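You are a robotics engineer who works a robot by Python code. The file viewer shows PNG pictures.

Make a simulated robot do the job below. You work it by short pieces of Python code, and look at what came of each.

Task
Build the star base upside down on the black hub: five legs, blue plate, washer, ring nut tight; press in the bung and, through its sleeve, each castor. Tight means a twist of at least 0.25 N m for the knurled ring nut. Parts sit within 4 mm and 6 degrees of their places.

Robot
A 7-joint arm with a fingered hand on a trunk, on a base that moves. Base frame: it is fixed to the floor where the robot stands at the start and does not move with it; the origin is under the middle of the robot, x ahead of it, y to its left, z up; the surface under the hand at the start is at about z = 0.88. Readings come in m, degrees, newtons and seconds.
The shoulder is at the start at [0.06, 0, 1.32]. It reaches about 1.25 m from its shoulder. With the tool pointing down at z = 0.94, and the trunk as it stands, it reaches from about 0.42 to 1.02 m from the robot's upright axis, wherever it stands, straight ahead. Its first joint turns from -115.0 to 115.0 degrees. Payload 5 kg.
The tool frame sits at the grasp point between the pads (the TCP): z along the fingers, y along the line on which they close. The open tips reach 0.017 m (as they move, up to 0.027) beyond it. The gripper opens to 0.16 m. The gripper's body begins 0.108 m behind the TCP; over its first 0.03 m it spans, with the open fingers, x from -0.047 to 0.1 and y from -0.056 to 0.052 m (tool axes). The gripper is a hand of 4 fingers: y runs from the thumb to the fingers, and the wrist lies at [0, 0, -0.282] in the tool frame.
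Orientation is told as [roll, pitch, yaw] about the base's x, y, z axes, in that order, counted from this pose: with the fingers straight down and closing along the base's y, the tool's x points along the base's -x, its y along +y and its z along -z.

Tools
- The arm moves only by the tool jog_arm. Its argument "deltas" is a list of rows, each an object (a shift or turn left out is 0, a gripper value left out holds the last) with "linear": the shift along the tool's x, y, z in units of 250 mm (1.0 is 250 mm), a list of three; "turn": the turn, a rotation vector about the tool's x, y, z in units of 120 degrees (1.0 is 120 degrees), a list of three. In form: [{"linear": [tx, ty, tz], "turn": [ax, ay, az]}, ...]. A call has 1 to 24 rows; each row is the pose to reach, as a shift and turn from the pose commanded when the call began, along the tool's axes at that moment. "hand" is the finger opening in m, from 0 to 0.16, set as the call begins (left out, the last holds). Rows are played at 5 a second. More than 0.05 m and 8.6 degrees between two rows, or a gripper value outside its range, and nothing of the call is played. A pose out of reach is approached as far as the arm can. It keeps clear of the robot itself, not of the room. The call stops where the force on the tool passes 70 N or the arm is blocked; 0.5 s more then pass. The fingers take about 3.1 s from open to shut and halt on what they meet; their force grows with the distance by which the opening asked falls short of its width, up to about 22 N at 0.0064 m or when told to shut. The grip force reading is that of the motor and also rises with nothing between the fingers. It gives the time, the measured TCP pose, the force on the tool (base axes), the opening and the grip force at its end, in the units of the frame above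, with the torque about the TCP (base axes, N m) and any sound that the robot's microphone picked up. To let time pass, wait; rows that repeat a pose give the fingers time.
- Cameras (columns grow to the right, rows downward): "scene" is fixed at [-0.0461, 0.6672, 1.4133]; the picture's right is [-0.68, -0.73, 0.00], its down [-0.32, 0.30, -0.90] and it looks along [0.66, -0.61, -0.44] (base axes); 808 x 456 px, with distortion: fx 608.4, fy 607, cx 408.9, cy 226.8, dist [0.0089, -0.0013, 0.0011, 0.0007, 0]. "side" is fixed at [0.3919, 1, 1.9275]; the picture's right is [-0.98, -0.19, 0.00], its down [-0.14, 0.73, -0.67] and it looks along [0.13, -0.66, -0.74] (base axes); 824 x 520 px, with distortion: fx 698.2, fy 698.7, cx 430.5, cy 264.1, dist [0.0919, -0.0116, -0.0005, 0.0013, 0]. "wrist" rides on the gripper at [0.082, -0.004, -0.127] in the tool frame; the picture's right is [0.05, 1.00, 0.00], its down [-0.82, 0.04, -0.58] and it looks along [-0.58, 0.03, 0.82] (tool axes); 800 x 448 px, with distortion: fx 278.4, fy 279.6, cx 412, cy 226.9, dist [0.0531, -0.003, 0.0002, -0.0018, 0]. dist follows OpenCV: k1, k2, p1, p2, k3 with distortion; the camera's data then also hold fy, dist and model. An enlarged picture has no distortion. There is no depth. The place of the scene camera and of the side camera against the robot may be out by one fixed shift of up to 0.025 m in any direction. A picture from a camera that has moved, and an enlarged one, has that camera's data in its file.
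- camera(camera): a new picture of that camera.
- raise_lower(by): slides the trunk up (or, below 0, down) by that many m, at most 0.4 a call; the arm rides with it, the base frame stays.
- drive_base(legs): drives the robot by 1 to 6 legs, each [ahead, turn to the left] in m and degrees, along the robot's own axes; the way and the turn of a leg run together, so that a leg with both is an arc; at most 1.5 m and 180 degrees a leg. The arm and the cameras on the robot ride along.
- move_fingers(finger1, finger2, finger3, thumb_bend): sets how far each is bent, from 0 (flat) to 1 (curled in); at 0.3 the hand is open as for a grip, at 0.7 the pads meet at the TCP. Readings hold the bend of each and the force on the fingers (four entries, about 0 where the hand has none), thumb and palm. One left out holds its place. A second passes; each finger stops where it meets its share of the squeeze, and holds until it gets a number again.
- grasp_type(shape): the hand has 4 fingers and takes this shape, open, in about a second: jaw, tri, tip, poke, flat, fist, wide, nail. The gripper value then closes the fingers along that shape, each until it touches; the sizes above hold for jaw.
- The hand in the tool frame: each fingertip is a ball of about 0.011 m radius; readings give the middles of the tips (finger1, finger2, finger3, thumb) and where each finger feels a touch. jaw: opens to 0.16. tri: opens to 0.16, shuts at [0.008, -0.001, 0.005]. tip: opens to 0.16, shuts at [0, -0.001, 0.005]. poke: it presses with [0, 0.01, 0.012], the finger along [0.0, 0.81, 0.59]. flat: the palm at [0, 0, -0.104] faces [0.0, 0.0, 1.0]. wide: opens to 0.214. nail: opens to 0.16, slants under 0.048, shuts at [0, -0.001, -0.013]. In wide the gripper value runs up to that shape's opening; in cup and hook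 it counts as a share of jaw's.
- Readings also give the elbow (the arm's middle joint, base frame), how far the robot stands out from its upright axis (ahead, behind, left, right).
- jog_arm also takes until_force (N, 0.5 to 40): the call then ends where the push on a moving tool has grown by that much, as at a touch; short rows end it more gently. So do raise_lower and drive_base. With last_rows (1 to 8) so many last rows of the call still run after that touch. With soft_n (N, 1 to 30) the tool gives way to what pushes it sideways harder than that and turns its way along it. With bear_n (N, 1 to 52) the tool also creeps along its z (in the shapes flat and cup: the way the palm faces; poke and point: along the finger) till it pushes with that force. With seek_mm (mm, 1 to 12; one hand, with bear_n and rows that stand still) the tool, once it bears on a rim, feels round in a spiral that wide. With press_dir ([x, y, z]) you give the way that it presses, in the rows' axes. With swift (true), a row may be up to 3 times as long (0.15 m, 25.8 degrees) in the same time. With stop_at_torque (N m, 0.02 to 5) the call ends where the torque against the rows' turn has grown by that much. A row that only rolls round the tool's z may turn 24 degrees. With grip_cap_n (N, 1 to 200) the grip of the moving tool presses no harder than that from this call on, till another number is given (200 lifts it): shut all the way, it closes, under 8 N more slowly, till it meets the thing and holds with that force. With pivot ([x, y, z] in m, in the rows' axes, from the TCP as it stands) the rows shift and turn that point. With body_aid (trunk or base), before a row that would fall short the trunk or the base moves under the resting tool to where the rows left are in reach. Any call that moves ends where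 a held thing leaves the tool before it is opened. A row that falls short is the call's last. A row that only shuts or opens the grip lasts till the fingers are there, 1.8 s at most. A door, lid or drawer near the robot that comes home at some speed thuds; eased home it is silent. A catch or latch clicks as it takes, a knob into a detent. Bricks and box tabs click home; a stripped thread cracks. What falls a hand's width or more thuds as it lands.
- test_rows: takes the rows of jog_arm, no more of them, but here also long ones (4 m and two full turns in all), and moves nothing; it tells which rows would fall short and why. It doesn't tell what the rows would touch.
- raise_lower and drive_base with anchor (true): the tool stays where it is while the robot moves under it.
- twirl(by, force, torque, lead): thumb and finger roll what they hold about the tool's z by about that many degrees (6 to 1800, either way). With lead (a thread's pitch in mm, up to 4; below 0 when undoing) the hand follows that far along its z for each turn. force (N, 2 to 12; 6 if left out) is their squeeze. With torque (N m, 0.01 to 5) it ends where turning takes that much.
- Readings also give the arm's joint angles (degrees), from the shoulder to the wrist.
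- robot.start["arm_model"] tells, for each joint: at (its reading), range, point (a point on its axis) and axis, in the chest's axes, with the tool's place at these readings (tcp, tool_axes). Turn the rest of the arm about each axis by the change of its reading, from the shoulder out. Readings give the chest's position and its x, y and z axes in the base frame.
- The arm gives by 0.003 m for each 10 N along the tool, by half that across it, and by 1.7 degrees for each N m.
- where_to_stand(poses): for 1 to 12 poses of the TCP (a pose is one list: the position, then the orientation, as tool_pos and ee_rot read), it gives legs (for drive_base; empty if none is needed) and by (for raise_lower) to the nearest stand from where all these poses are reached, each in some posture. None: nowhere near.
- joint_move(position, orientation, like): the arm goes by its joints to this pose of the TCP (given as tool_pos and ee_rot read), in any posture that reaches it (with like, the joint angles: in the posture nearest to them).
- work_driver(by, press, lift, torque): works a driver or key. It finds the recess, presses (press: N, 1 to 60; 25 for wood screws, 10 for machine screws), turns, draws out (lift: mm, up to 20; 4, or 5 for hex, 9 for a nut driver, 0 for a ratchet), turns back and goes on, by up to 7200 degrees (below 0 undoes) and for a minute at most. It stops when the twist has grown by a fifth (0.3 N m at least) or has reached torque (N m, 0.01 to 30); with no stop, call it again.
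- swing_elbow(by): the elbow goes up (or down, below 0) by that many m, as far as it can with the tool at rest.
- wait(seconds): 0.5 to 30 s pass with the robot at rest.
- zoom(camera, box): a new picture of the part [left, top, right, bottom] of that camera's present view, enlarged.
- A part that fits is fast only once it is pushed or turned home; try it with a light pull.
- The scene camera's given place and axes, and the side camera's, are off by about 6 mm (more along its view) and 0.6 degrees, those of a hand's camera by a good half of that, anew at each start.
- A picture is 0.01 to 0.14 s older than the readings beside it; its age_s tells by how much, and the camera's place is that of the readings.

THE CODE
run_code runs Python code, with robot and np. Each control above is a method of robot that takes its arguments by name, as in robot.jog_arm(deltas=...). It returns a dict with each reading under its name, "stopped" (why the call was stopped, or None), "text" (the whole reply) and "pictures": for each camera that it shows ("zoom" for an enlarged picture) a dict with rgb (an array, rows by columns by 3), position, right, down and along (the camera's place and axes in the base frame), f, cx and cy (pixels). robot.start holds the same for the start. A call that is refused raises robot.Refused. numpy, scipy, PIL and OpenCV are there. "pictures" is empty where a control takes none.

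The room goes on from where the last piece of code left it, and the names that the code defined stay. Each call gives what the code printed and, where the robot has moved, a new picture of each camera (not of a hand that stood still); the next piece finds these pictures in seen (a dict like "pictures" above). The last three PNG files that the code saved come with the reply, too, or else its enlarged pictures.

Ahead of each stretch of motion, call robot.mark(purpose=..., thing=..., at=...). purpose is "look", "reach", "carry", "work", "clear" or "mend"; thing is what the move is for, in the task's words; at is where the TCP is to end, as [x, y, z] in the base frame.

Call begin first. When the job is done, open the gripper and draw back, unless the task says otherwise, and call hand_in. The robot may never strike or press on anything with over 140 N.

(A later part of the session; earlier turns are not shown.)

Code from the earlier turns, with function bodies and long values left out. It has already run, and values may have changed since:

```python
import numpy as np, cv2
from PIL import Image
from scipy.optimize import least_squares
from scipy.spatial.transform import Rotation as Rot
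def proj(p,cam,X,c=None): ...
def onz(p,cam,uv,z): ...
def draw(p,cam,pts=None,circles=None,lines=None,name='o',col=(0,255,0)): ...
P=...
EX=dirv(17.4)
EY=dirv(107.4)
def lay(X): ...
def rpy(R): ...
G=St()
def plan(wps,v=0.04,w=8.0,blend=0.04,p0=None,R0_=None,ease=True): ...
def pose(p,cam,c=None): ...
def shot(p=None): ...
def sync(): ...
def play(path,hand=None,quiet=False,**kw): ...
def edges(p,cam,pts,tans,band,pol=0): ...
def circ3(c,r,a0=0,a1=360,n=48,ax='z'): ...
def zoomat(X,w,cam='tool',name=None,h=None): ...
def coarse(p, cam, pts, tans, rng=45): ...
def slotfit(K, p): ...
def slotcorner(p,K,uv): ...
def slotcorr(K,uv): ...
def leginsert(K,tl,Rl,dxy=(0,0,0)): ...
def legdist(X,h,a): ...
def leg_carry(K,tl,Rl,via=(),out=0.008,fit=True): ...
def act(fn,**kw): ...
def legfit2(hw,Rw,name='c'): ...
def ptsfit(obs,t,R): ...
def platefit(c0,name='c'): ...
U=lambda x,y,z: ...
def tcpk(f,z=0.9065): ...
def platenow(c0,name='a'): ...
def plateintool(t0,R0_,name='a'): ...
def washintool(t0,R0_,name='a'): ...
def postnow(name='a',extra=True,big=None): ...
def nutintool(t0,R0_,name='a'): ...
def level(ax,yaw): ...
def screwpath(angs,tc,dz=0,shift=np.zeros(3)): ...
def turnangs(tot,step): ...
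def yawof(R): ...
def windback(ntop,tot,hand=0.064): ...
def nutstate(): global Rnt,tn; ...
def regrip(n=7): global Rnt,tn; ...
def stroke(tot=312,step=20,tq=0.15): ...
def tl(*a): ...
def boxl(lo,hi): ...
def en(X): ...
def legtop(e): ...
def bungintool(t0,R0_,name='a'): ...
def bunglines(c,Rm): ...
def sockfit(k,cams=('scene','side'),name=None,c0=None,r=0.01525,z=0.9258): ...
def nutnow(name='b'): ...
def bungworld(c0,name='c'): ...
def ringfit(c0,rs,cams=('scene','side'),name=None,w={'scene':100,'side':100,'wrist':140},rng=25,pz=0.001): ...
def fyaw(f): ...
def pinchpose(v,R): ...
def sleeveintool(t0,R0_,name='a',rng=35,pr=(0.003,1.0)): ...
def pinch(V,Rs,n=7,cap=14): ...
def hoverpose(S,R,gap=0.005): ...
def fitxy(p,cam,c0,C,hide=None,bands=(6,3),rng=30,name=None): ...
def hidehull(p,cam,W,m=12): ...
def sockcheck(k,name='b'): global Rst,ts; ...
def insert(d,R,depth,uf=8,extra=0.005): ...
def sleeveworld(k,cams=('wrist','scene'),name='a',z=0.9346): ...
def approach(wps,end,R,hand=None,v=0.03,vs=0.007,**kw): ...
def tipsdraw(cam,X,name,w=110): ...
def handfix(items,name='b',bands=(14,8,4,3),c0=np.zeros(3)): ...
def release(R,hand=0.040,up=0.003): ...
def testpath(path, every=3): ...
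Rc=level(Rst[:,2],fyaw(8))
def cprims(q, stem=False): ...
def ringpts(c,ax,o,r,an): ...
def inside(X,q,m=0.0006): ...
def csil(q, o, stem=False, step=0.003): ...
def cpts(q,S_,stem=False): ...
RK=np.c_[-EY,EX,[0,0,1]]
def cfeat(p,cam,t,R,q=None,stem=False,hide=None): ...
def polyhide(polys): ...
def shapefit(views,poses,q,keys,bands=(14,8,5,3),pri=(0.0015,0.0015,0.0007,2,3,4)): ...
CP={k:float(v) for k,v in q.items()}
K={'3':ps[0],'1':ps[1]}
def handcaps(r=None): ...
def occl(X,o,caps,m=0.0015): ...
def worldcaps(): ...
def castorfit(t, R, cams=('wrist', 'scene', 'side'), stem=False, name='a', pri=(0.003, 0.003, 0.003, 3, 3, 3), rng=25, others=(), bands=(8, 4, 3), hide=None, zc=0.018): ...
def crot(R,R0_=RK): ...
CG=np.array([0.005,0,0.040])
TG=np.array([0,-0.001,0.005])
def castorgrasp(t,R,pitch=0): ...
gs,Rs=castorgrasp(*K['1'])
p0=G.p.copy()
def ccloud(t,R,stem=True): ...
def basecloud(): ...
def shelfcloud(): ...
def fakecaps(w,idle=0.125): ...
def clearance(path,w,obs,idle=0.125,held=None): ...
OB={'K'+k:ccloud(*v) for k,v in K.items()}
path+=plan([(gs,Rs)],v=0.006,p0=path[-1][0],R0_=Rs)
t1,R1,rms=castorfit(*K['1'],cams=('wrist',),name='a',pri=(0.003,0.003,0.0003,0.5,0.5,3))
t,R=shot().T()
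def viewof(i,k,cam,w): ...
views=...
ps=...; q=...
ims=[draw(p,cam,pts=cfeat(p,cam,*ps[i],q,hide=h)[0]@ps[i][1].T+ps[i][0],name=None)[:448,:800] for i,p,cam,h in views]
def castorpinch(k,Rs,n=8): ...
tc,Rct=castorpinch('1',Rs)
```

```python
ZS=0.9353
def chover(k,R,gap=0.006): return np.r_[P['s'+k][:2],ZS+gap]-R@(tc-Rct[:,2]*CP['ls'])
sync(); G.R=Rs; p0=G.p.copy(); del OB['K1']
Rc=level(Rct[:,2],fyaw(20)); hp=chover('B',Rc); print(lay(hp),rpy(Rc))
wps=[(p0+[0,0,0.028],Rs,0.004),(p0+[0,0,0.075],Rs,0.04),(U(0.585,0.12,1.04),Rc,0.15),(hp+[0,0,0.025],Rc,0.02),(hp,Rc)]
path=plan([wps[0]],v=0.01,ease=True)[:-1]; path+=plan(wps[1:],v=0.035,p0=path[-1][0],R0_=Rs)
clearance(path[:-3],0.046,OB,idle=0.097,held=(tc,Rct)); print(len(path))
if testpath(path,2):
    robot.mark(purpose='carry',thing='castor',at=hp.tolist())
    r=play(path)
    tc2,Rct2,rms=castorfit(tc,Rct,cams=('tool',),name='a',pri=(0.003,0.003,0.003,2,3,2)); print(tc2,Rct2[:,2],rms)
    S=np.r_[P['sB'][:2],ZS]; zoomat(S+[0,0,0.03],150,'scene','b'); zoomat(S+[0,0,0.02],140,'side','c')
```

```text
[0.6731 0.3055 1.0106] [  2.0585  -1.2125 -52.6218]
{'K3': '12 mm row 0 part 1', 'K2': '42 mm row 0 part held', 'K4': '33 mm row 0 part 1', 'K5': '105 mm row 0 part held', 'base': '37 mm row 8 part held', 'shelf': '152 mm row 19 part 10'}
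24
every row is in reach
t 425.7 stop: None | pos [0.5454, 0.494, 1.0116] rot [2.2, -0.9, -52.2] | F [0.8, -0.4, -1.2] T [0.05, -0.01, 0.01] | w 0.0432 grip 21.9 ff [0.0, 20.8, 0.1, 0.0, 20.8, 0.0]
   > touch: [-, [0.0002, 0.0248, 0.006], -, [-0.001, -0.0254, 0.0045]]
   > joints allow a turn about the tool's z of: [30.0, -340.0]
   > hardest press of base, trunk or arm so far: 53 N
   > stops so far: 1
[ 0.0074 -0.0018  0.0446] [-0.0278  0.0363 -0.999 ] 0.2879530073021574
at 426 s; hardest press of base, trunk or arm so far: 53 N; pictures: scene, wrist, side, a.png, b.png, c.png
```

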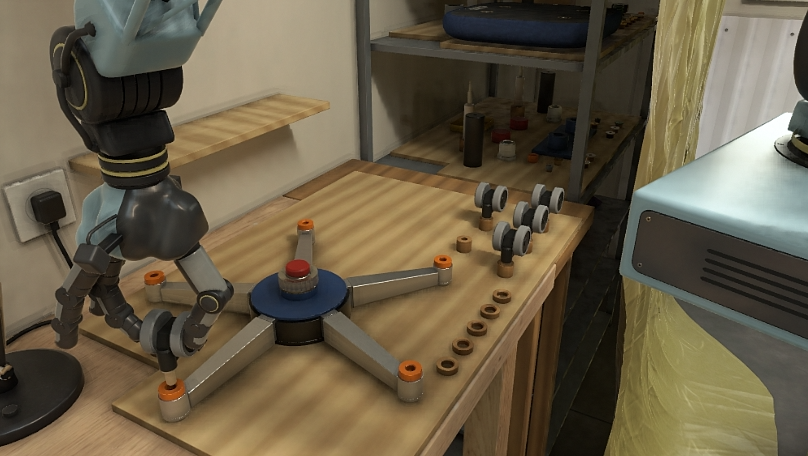

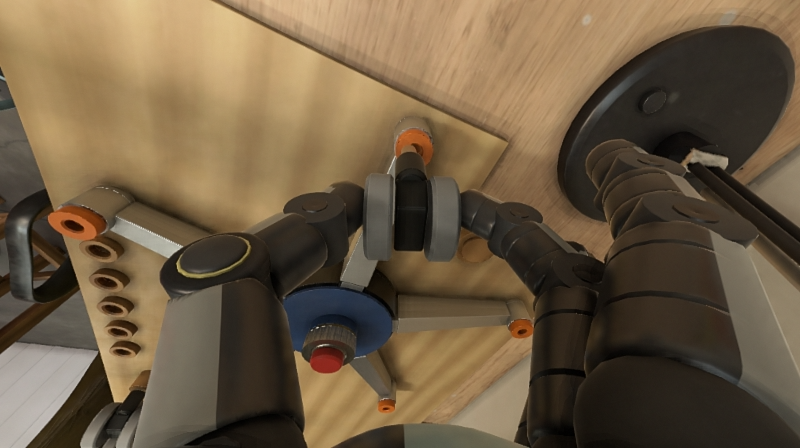

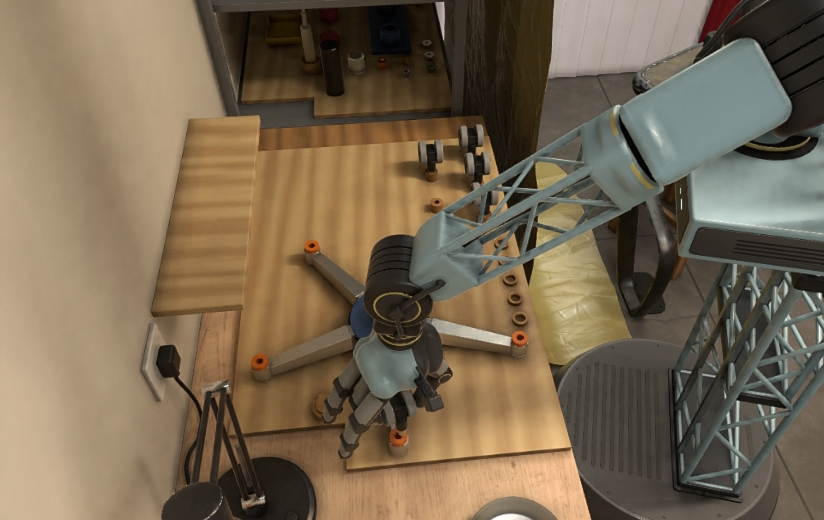

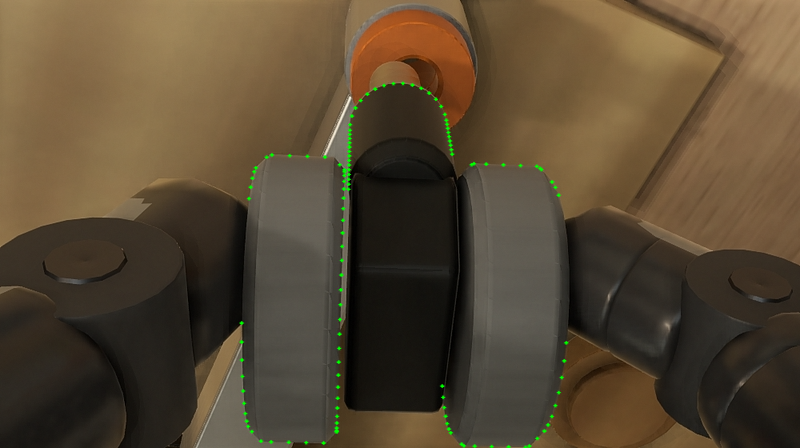

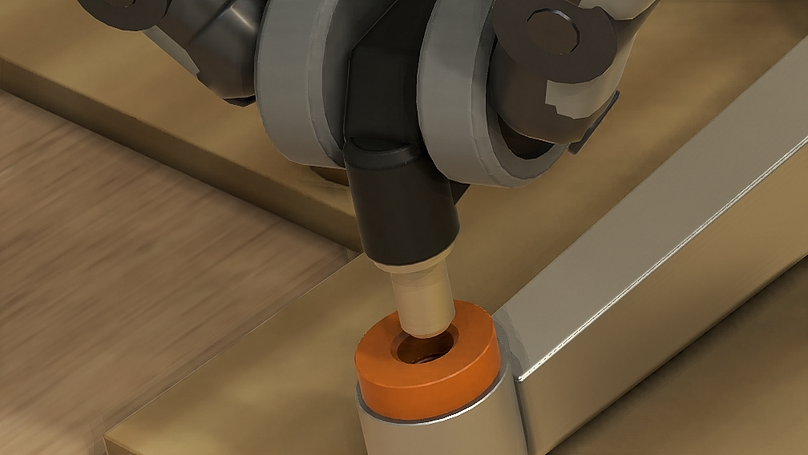

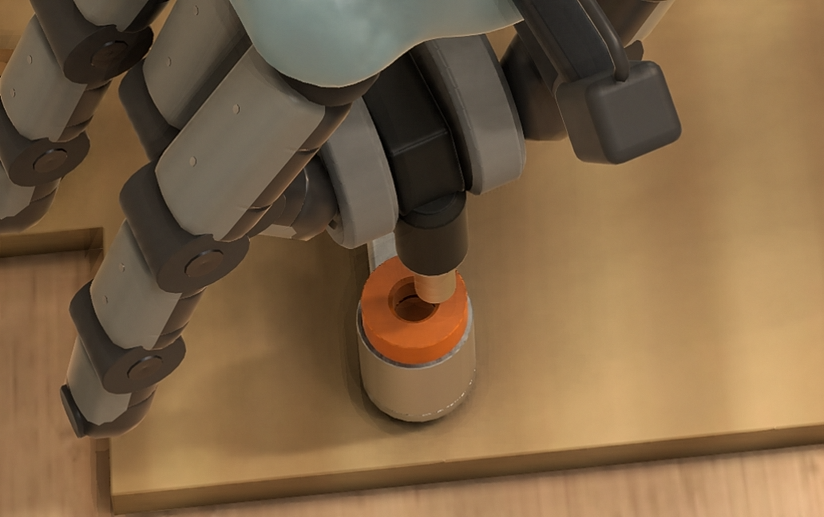

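```python
def stemcheck(k,cams=('wrist','scene','side'),free=(),name='b',S=None):
    global tc,Rct
    S=np.r_[P['s'+k][:2],ZS] if S is None else S
    tc,Rct,rms=castorfit(tc,Rct,cams=('tool',),name=None,pri=(0.003,0.003,0.003,2,3,2)); t,R=shot().T(); t0,R0c=t+R@tc,R@Rct
    V=[]; caps0=worldcaps(); C=[circ3([0,0,0],0.0137,n=60),circ3([0,0,0],0.00685,n=32)]; XS=np.concatenate([c[0] for c in C]); TS_=np.concatenate([c[1] for c in C])
    for cam in cams:
        cc=(S+t0+R0c@[0.008,0,0.03])/2; p=zoomat(cc,330 if cam=='wrist' else 140,cam); o=pose(p,cam)[1]
        w=int(np.clip((278 if cam=='wrist' else 650)*0.16/np.linalg.norm(o-cc),(134 if cam=='wrist' else 136),420)); p=zoomat(cc,w,cam)
        caps=caps0[:-1] if cam=='wrist' else caps0
        def hid(W,m):
            s=np.linspace(0.0,0.14,200); D=o-W; D/=np.linalg.norm(D,axis=1)[:,None]; Q=(W[:,None]+s[None,:,None]*D[:,None]-t0)@R0c
            return inside(Q,CP,m=-m).any(1)|((np.hypot(Q[...,0],Q[...,1])<CP['rs']+m)&(Q[...,2]>-CP['ls']-m)&(Q[...,2]<0)).any(1)|occl(W,o,caps)
        kk=~hid(XS+S,0.0015)
        if kk.sum()<15: print(cam,'sleeve hidden'); continue
        sh=coarse(p,cam,XS[kk]+S,TS_[kk],rng=25); c=onz(p,cam,proj(p,cam,S)[0]+sh,S[2])
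        c,rs_=fitxy(p,cam,c,[(XS[kk],TS_[kk])],rng=0,bands=(5,3))
        # camera error as a shift across the line of sight
        n=(S-o)/np.linalg.norm(S-o); e=c-S; e=e-n*(e@n); V.append((p,cam,e,caps,c,XS[kk]))
    q=dict(CP); pri=np.r_[0.002,0.002,0.002,np.radians([1,1.5,1.5])]; v=np.zeros(6+len(free)); t0=t0-(V[0][2] if V[0][1]=='wrist' else 0)
    def cur(v):
        qq=dict(CP); qq.update({k_:CP[k_]+v[6+i] for i,k_ in enumerate(free)}); return t0+v[:3],R0c@Rot.from_rotvec(v[3:6]).as_matrix(),qq
    for b in (9,5,3,2.5):
        t1,R1,qq=cur(v); M=[]
        for p,cam,e,caps,c,_ in V:
            X,T,S_=cfeat(p,cam,t1+e,R1,qq,stem=True); W=X@R1.T+t1+e; kk=~occl(W,pose(p,cam)[1],caps,m=0.002)&~((X[:,2]<0.0005)&(X[:,2]>-0.004))
            if not kk.any(): continue
            ed,nn,ok=edges(p,cam,W[kk],T[kk]@R1.T,b); S_=[a for a,x in zip(S_,kk) if x]; S_=[a for a,x in zip(S_,ok) if x]
            M.append((p,cam,e,S_,ed[ok],nn[ok],np.array([2.0 if a[0]==3 else 1.0 for a in S_])))
        def res(v):
            t1,R1,qq=cur(v)
            return np.concatenate([w_*((proj(p,cam,cpts(qq,S_,True)[0]@R1.T+t1+e)-ed)*nn).sum(1) for p,cam,e,S_,ed,nn,w_ in M]+[v[:6]/pri,v[6:]/0.004])
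        s=least_squares(res,v,loss='cauchy',f_scale=max(1,b/4),x_scale=1e-3,max_nfev=10); v=s.x
    t1,R1,qq=cur(v); tip=t1-R1[:,2]*qq['ls']; ims=[]
    for (p,cam,e,caps,c,Xs),m in zip(V,M):
        ims.append(draw(p,cam,pts=np.r_[cpts(qq,m[3],True)[0]@R1.T+t1+e,Xs+c],name=None)[:448,:800]); print(' ',cam,'cam shift',np.round(e*1000,1))
    Image.fromarray(np.vstack(ims)).save(name+'.png')
    print('shoulder',t1,'axis',R1[:,2],'(wrist only',R0c[:,2],np.round((t1-t0)*1000,1),') tip to bore mm',np.round((S-tip)*1000,1),'shoulder to bore',np.round((S-t1)*1000,1),'rms %.2f'%np.median(np.abs(s.fun)),{k_:round(qq[k_]*1000,1) for k_ in free})
    return S-tip,t1,R1,qq
CP['ls']=0.021; CP['rs']=0.0054
d,t1,R1,qq=stemcheck('B',free=('ls','rs'))
```

```text
wrist cam shift [ 0.6  1.  -0.1]
  scene cam shift [0.2 0.4 0.1]
  side cam shift [-0.   0.4 -0.2]
shoulder [0.5411 0.4976 0.9671] axis [ 0.0068 -0.0086  0.9999] (wrist only [ 0.0053 -0.0122  0.9999] [-0.1  0.1 -0.5] ) tip to bore mm [ 6.1 -0.1 -9.4] shoulder to bore [  5.9   0.1 -31.8] rms 0.50 {'ls': np.float64(22.4), 'rs': np.float64(5.4)}
at 426 s; hardest press of base, trunk or arm so far: 53 N; pictures: b.png
```

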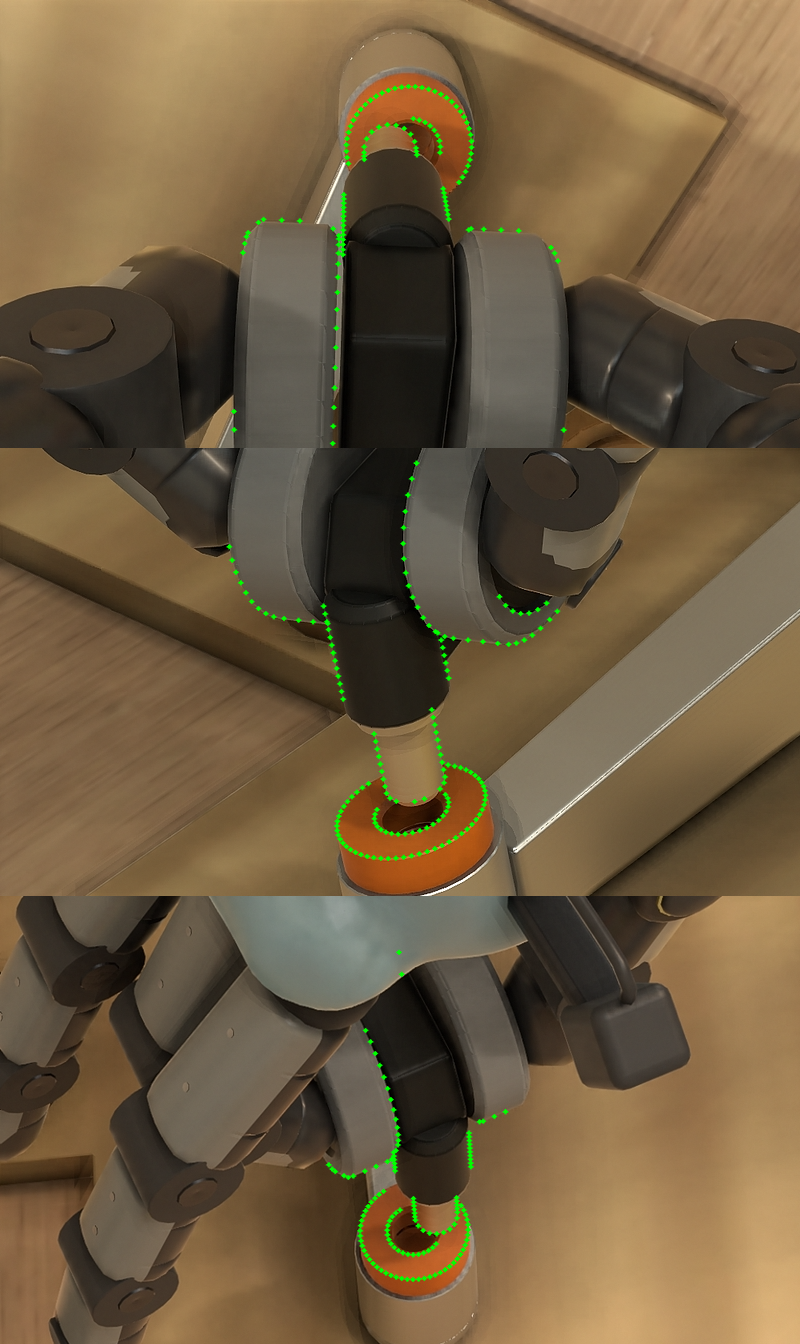

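```python
CP['ls']=0.0224
def cinsert(d,R,depth=0.022,uf=6):
    sync(); G.R=R; gap=-d[2]; zs=[]; z=0
    while z<gap+depth-1e-6:
        z+=0.002 if (z<gap+0.003 or z>gap+depth-0.008) else 0.003; zs.append(min(z,gap+depth))
    dd=np.r_[d[:2],0]; p0=G.p.copy(); nl=max(1,min(3,int(gap/0.002)-1))
    r=play([(p0+dd*min(1,(i+1)/nl)-[0,0,z],R) for i,z in enumerate(zs)],until_force=uf)
    print('stem depth %.1f mm'%(1000*(p0[2]-shot().T()[0][2]-gap))); return r
robot.mark(purpose='carry',thing='castor',at=(np.array(G.r['tool_pos'])+d-[0,0,0.02]).tolist())
r=cinsert(d,Rc)
zoomat(S+[0,0,0.025],140,'scene','a'); zoomat(S+[0,0,0.02],140,'side','c')
```

```text
t 429.2 stop: stopped in row 14: the force on the tool changed by as much as was asked; the commanded pose now lies on the row's line, as far along as the tool got | pos [0.5523, 0.4942, 0.9833] rot [2.3, -1.3, -52.3] | F [-3.0, 1.7, 1.8] T [-0.02, 0.03, -0.04] | w 0.0432 grip 22.4 ff [0.0, 20.8, 0.1, 0.1, 22.2, 0.1]
   > touch: [-, [0.0001, 0.0256, 0.0059], -, [0.0003, -0.0248, 0.0032]]
   > joints allow a turn about the tool's z of: [30.0, -340.0]
   > heard: snap
   > hardest press of base, trunk or arm so far: 53 N
   > stops so far: 1
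   > stopped in row 14: the force on the tool changed by as much as was asked; the commanded pose now lies on the row's line, as far along as the tool got
stem depth 19.5 mm
at 429 s; hardest press of base, trunk or arm so far: 53 N; pictures: scene, wrist, side, a.png, c.png
```

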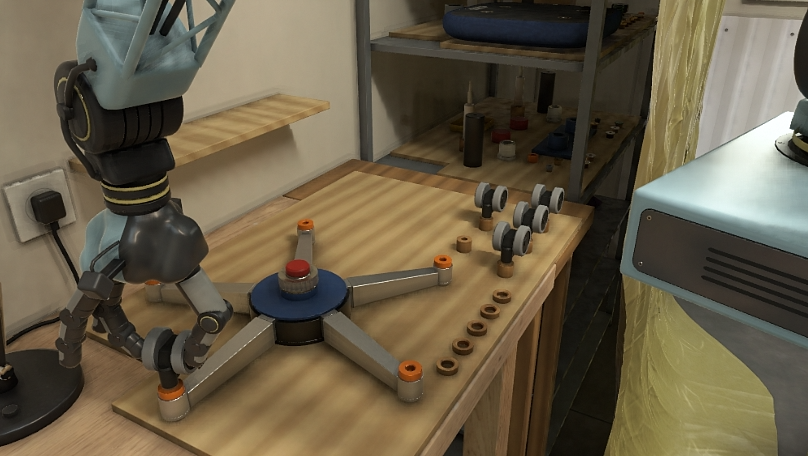

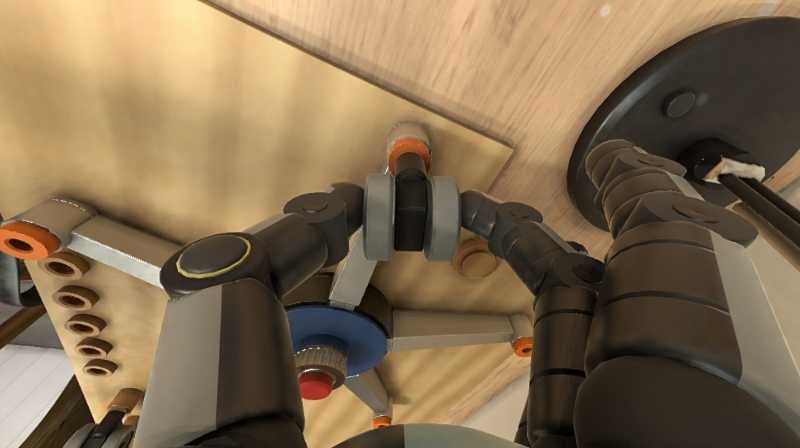

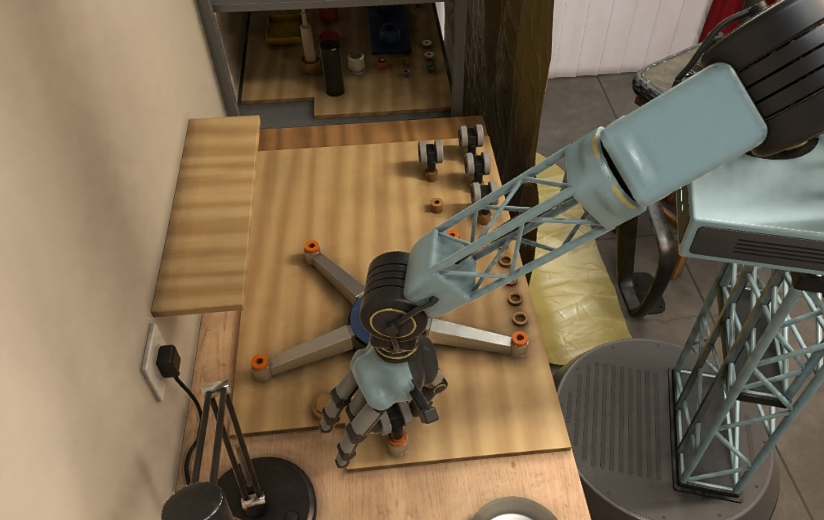

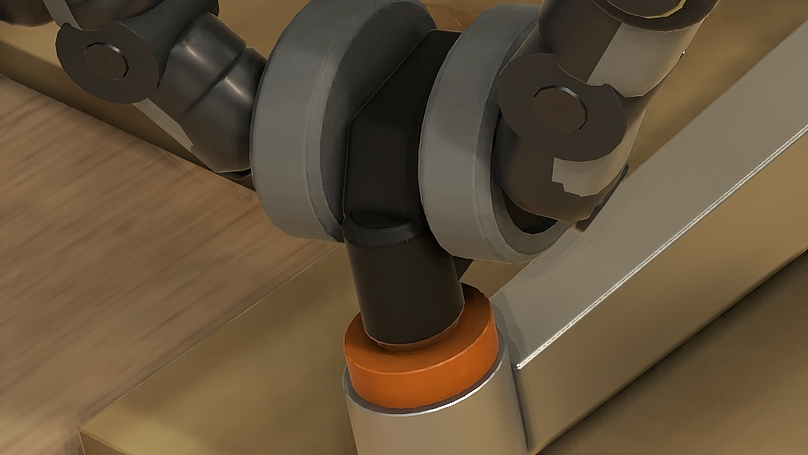

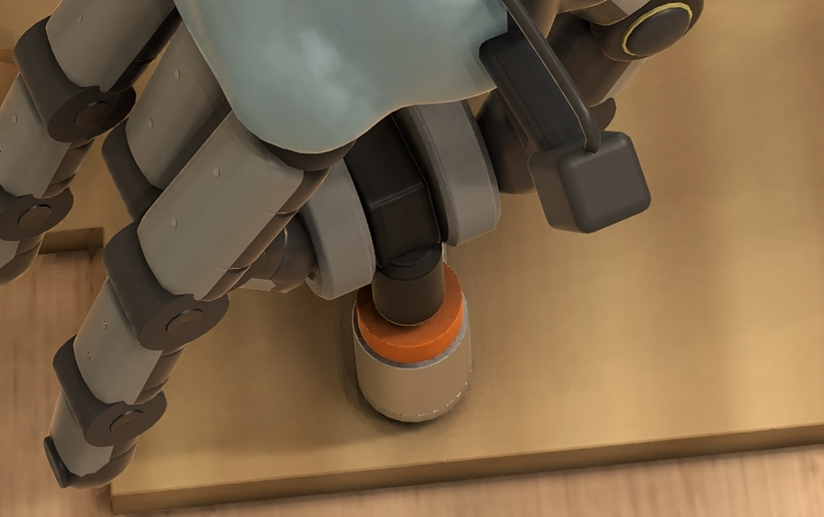

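```python
def seatcheck(k,cams=('wrist','scene','side'),name='a'):
    global tc,Rct
    tc,Rct,rms=castorfit(tc,Rct,cams=('tool',),name=None,pri=(0.003,0.003,0.003,2,3,2)); t,R=shot().T()
    t1,R1,rms=castorfit(t+R@tc,R@Rct,cams=cams,name=name,pri=(0.003,0.003,0.003,2,2,2),rng=0)
    print('in tool',tc,Rct[:,2],'world',t1,R1[:,2],'vs socket mm',np.round((t1-np.r_[P['s'+k][:2],ZS])*1000,1),'rms %.2f'%rms); return t1,R1
t1,R1=seatcheck('B',cams=('scene','side'))
zoomat(S+[0,0,0.002],100,'scene','b')
```

```text
in tool [ 0.0074 -0.0018  0.0444] [-0.0249  0.0375 -0.999 ] world [0.5482 0.4983 0.9393] [0.0006 0.0023 1.    ] vs socket mm [1.2 0.6 4. ] rms 0.41
at 429 s; hardest press of base, trunk or arm so far: 53 N; pictures: a.png, b.png
```

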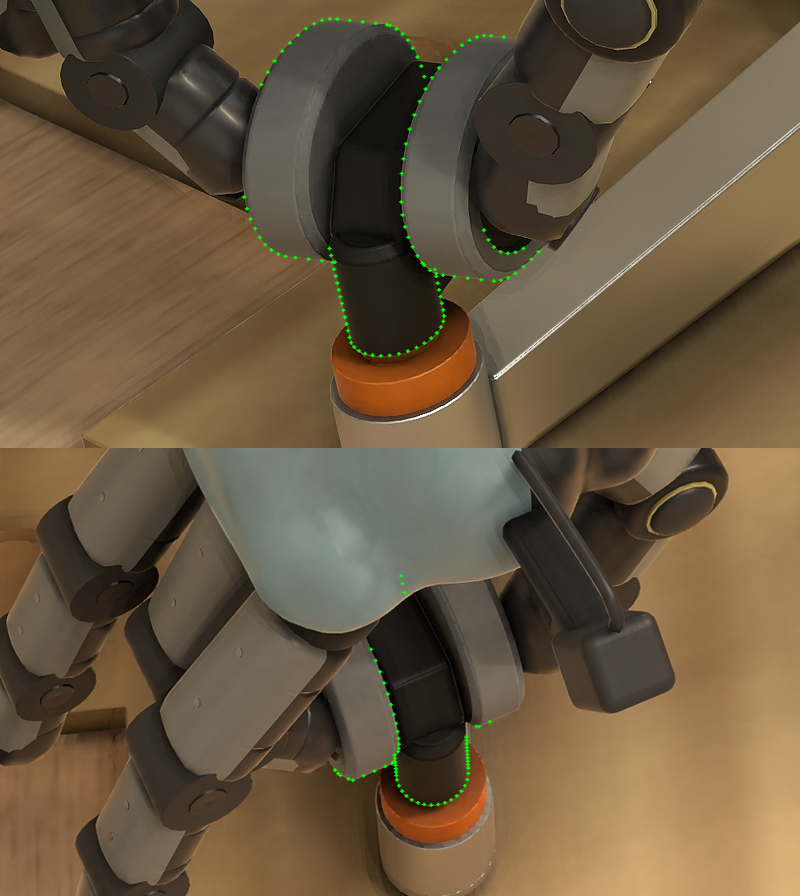

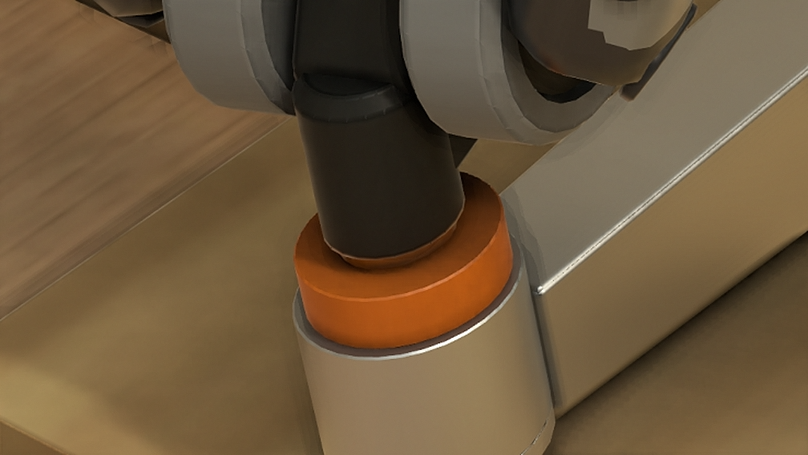

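```python
sync(); G.R=Rc; p1=G.p.copy(); rel=np.array([-0.0008,0.0004,0])
robot.mark(purpose='work',thing='castor',at=p1.tolist())
r=play([(p1+rel-[0,0,z],Rc) for z in np.arange(0.0015,0.0125,0.0015)],until_force=18)
t1,R1=seatcheck('B',cams=('scene','side'),name=None)
zoomat(S+[0,0,0.002],100,'scene','a')
```

```text
t 431.2 stop: stopped in row 7: the force on the tool changed by as much as was asked; the commanded pose now lies on the row's line, as far along as the tool got | pos [0.5521, 0.4941, 0.9829] rot [2.4, -1.4, -52.3] | F [-1.1, -0.5, 4.0] T [0.01, -0.02, -0.01] | w 0.0438 grip 22.0 ff [0.0, 22.3, 0.1, 0.0, 23.1, 0.1]
   > touch: [-, [0.0008, 0.0253, 0.0055], -, [0.0003, -0.0249, 0.004]]
   > joints allow a turn about the tool's z of: [30.0, -340.0]
   > hardest press of base, trunk or arm so far: 53 N
   > stops so far: 1
   > stopped in row 7: the force on the tool changed by as much as was asked; the commanded pose now lies on the row's line, as far along as the tool got
in tool [ 0.0073 -0.0016  0.044 ] [-0.023   0.0415 -0.9989] world [0.5483 0.4982 0.9393] [-0.0012  0.0038  1.    ] vs socket mm [1.3 0.5 4. ] rms 0.46
at 431 s; hardest press of base, trunk or arm so far: 53 N; pictures: scene, wrist, side, a.png
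```

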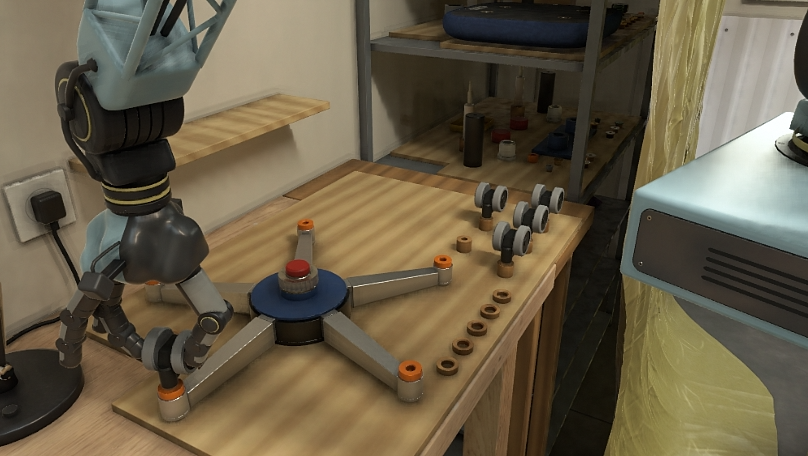

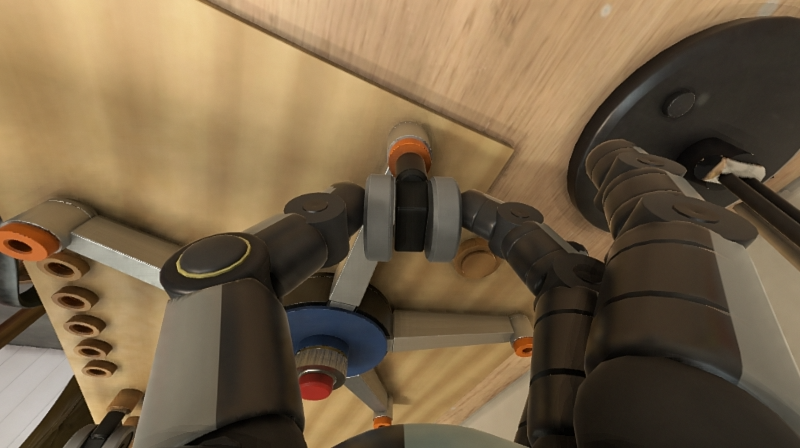

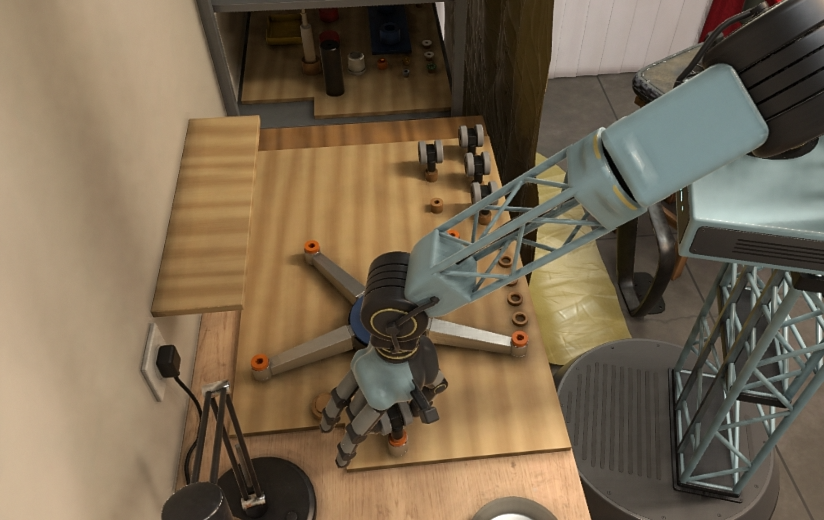

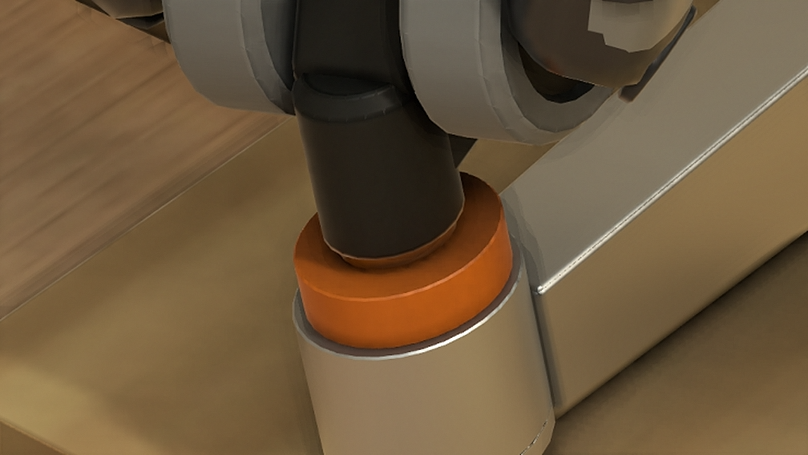

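```python
sync(); G.R=Rc; p1=G.p.copy()
r=play([(p1+[0,0,z],Rc) for z in (0.0013,0.0026,0.004,0.004,0.004)])
t1,R1=seatcheck('B',cams=('scene','side'),name=None)
zoomat(S+[0,0,0.002],100,'scene','a')
```

```text
t 432.3 stop: None | pos [0.5519, 0.494, 0.9837] rot [2.4, -1.4, -52.3] | F [1.9, 0.8, -6.4] T [0.04, -0.07, -0.02] | w 0.0437 grip 21.8 ff [0.1, 21.2, 0.0, 0.1, 20.3, 0.1]
   > mean force: [1.35, -0.01, -7.43]
   > touch: [-, [-0.0004, 0.025, 0.0062], -, [0.0003, -0.0251, 0.0039]]
   > joints allow a turn about the tool's z of: [30.0, -340.0]
   > hardest press of base, trunk or arm so far: 53 N
   > stops so far: 1
in tool [ 0.0074 -0.0016  0.0445] [-0.0256  0.0415 -0.9988] world [0.5482 0.4982 0.9394] [-0.0013  0.0036  1.    ] vs socket mm [1.3 0.5 4.1] rms 0.46
at 432 s; hardest press of base, trunk or arm so far: 53 N; pictures: scene, wrist, side, a.png
```

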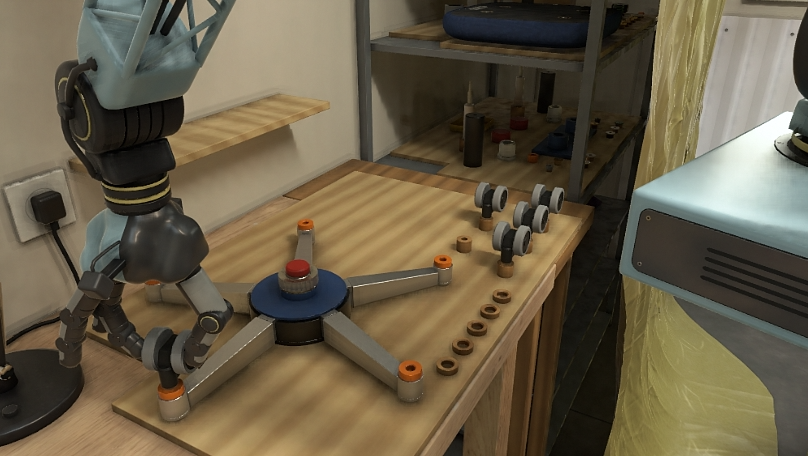

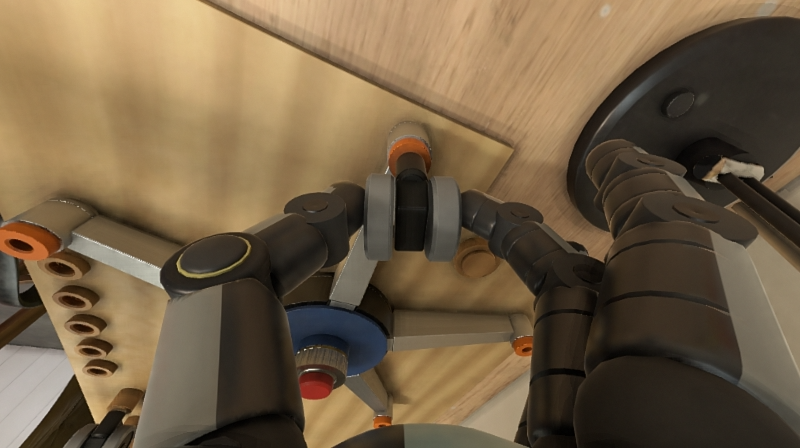

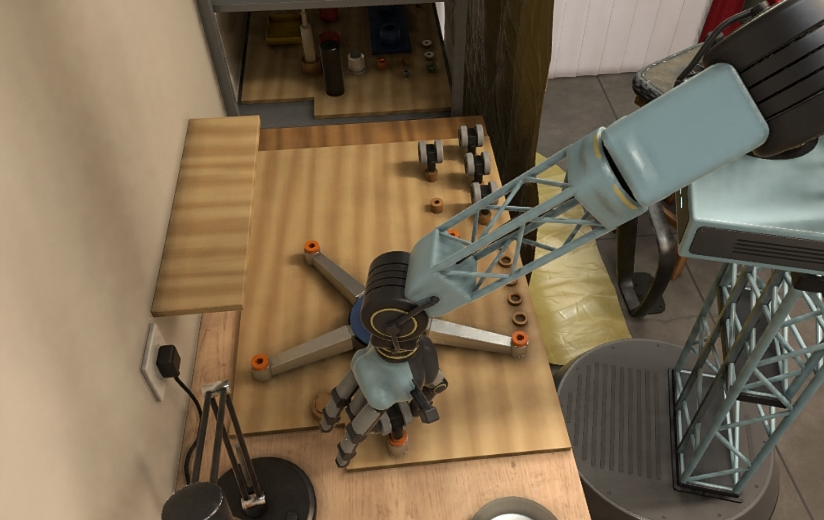

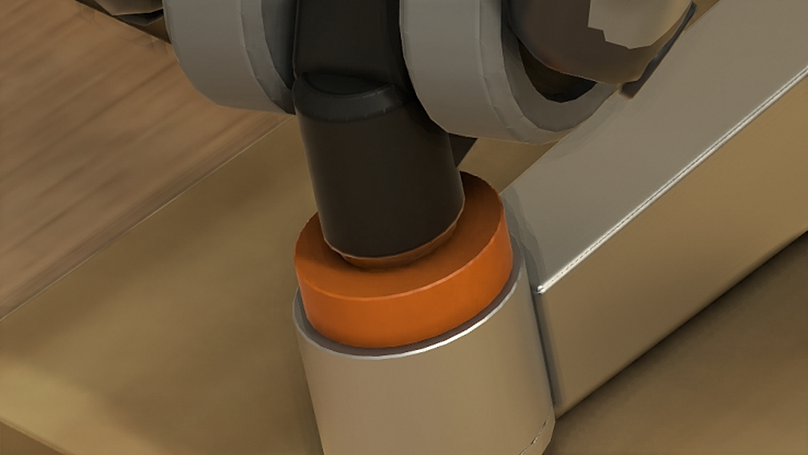

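```python
OB['cB']=ccloud(t1,R1); SEAT={'B':(t1,R1)}; K.pop('1',None)
RL=RK@Rot.from_euler('z',0.8,degrees=True).as_matrix()@Rot.from_euler('y',1.0,degrees=True).as_matrix()
for k,nm in (('2','a'),('4','b'),('5','c')):
    oth=[v for k2,v in K.items() if k2!=k]
    t_,R_,rms=castorfit(np.r_[K[k][0][:2],0.9177],RL,cams=('scene','side'),name=nm,pri=(0.003,0.003,0.0005,0.5,0.7,3),others=oth,rng=30); K[k]=(t_,R_); OB['K'+k]=ccloud(t_,R_); print(k,lay(t_),crot(R_),rms)
```

```text
2 [ 0.5523 -0.3297  0.9178] [-0.1  0.8  0.6] 0.26303188822315005
4 [ 0.4437 -0.2477  0.938 ] [-2.8  1.1 -1.4] 1.1220599842061119
5 [ 0.4459 -0.3352  0.9377] [ 0.5  5.3 -3.5] 1.2520238286748135
at 432 s; hardest press of base, trunk or arm so far: 53 N; pictures: a.png, b.png, c.png
```

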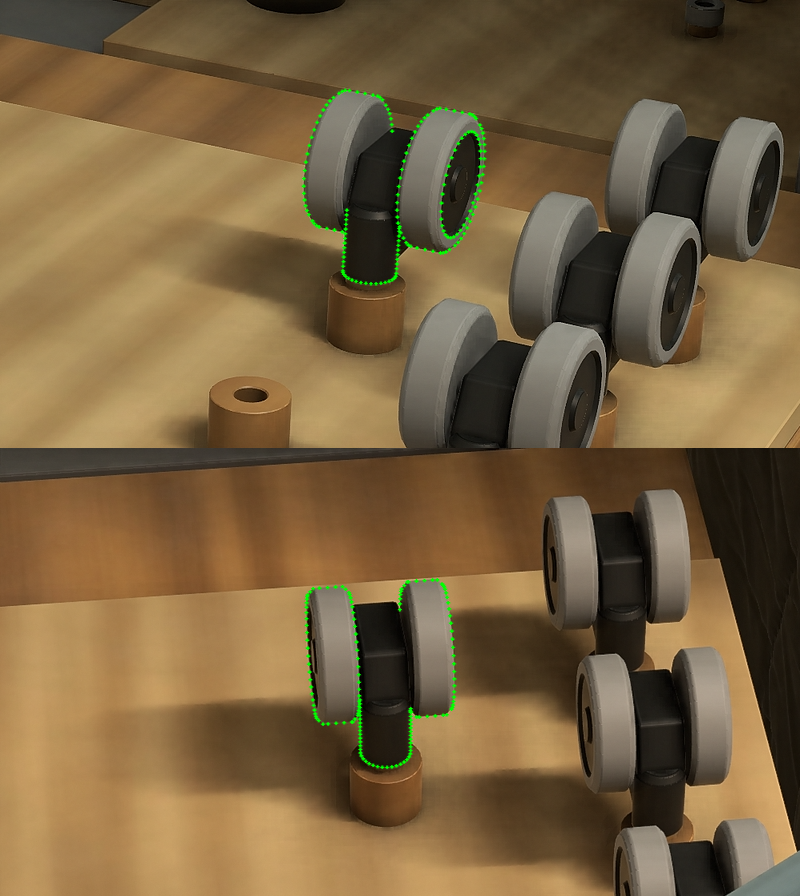

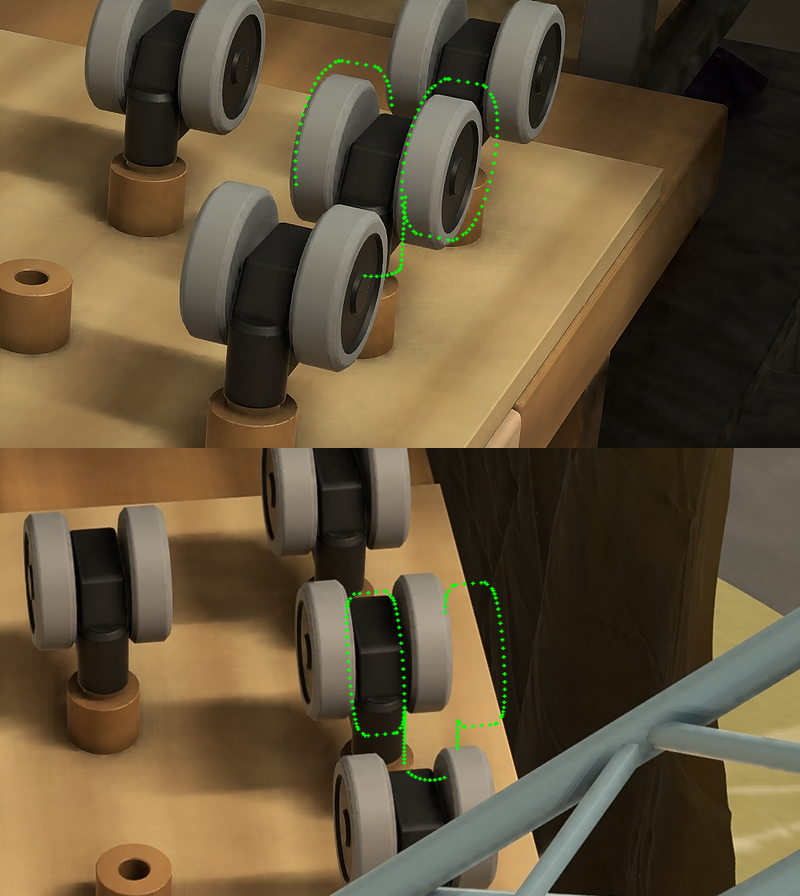

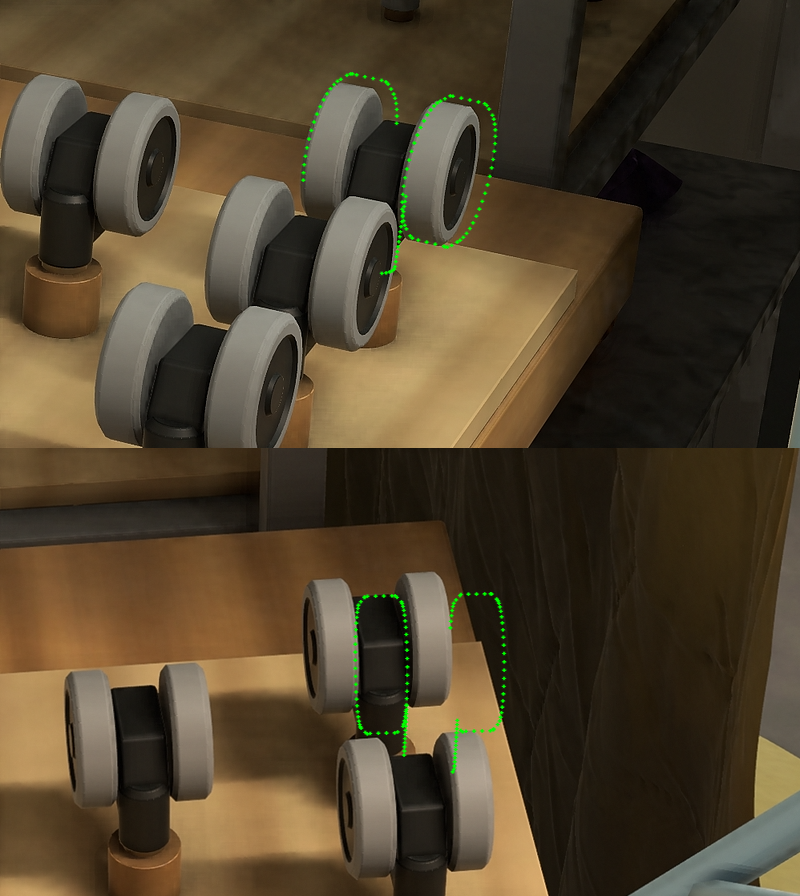

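```python
K['4']=(U(0.457,-0.285,0.9177),RL); K['5']=(U(0.457,-0.385,0.9177),RL)
for k,nm in (('4','b'),('5','c'),('3',None)):
    oth=[v for k2,v in K.items() if k2!=k]
    t_,R_,rms=castorfit(np.r_[K[k][0][:2],0.9177],RL,cams=('scene','side') if k!='3' else ('scene',),name=nm,pri=(0.002,0.002,0.0003,0.5,0.7,3),others=oth,rng=0); K[k]=(t_,R_); OB['K'+k]=ccloud(t_,R_); print(k,lay(t_),crot(R_),rms)
gs,Rs=castorgrasp(*K['2']); print(lay(gs),rpy(Rs))
sync(); G.R=Rc; p0=G.p.copy()
def reachpath(wps,gs,Rs,v=0.035,up=0.014,vs=0.006):
    path=plan(wps+[(gs+[0,0,up],Rs)],v=v,w=8.2)[:-1]; return path+plan([(gs,Rs)],v=vs,p0=path[-1][0],R0_=Rs)
wps=[(p0+[0,0,0.055],Rc,0.025),(U(0.585,0.08,1.045),Rs,0.15),(gs+0.012*EY+[0,0,0.05],Rs,0.03)]
path=reachpath(wps,gs,Rs); print(len(path)); testpath(path,2); clearance(reachpath(wps,gs,Rs,v=0.008),0.062,OB)
```

```text
4 [ 0.4572 -0.28    0.918 ] [-0.2  1.1  0.5] 0.25839633886205177
5 [ 0.4574 -0.3751  0.9228] [-0.2  3.6  1.1] 0.9139060539759347
3 [ 0.457  -0.185   0.9178] [-0.   0.6  0.7] 0.22809925380801532
[ 0.5533 -0.3353  0.9627] [  1.4      0.     -72.0279]
28
every row is in reach
{'K3': '43 mm row 73 part 0', 'K2': '4 mm row 95 part 0', 'K4': '9 mm row 96 part 1', 'K5': '24 mm row 96 part 1', 'base': '40 mm row 0 part 0', 'shelf': '116 mm row 18 part 9', 'cB': '4 mm row 0 part 0'}
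at 432 s; hardest press of base, trunk or arm so far: 53 N; pictures: scene, wrist, side, b.png, c.png
```

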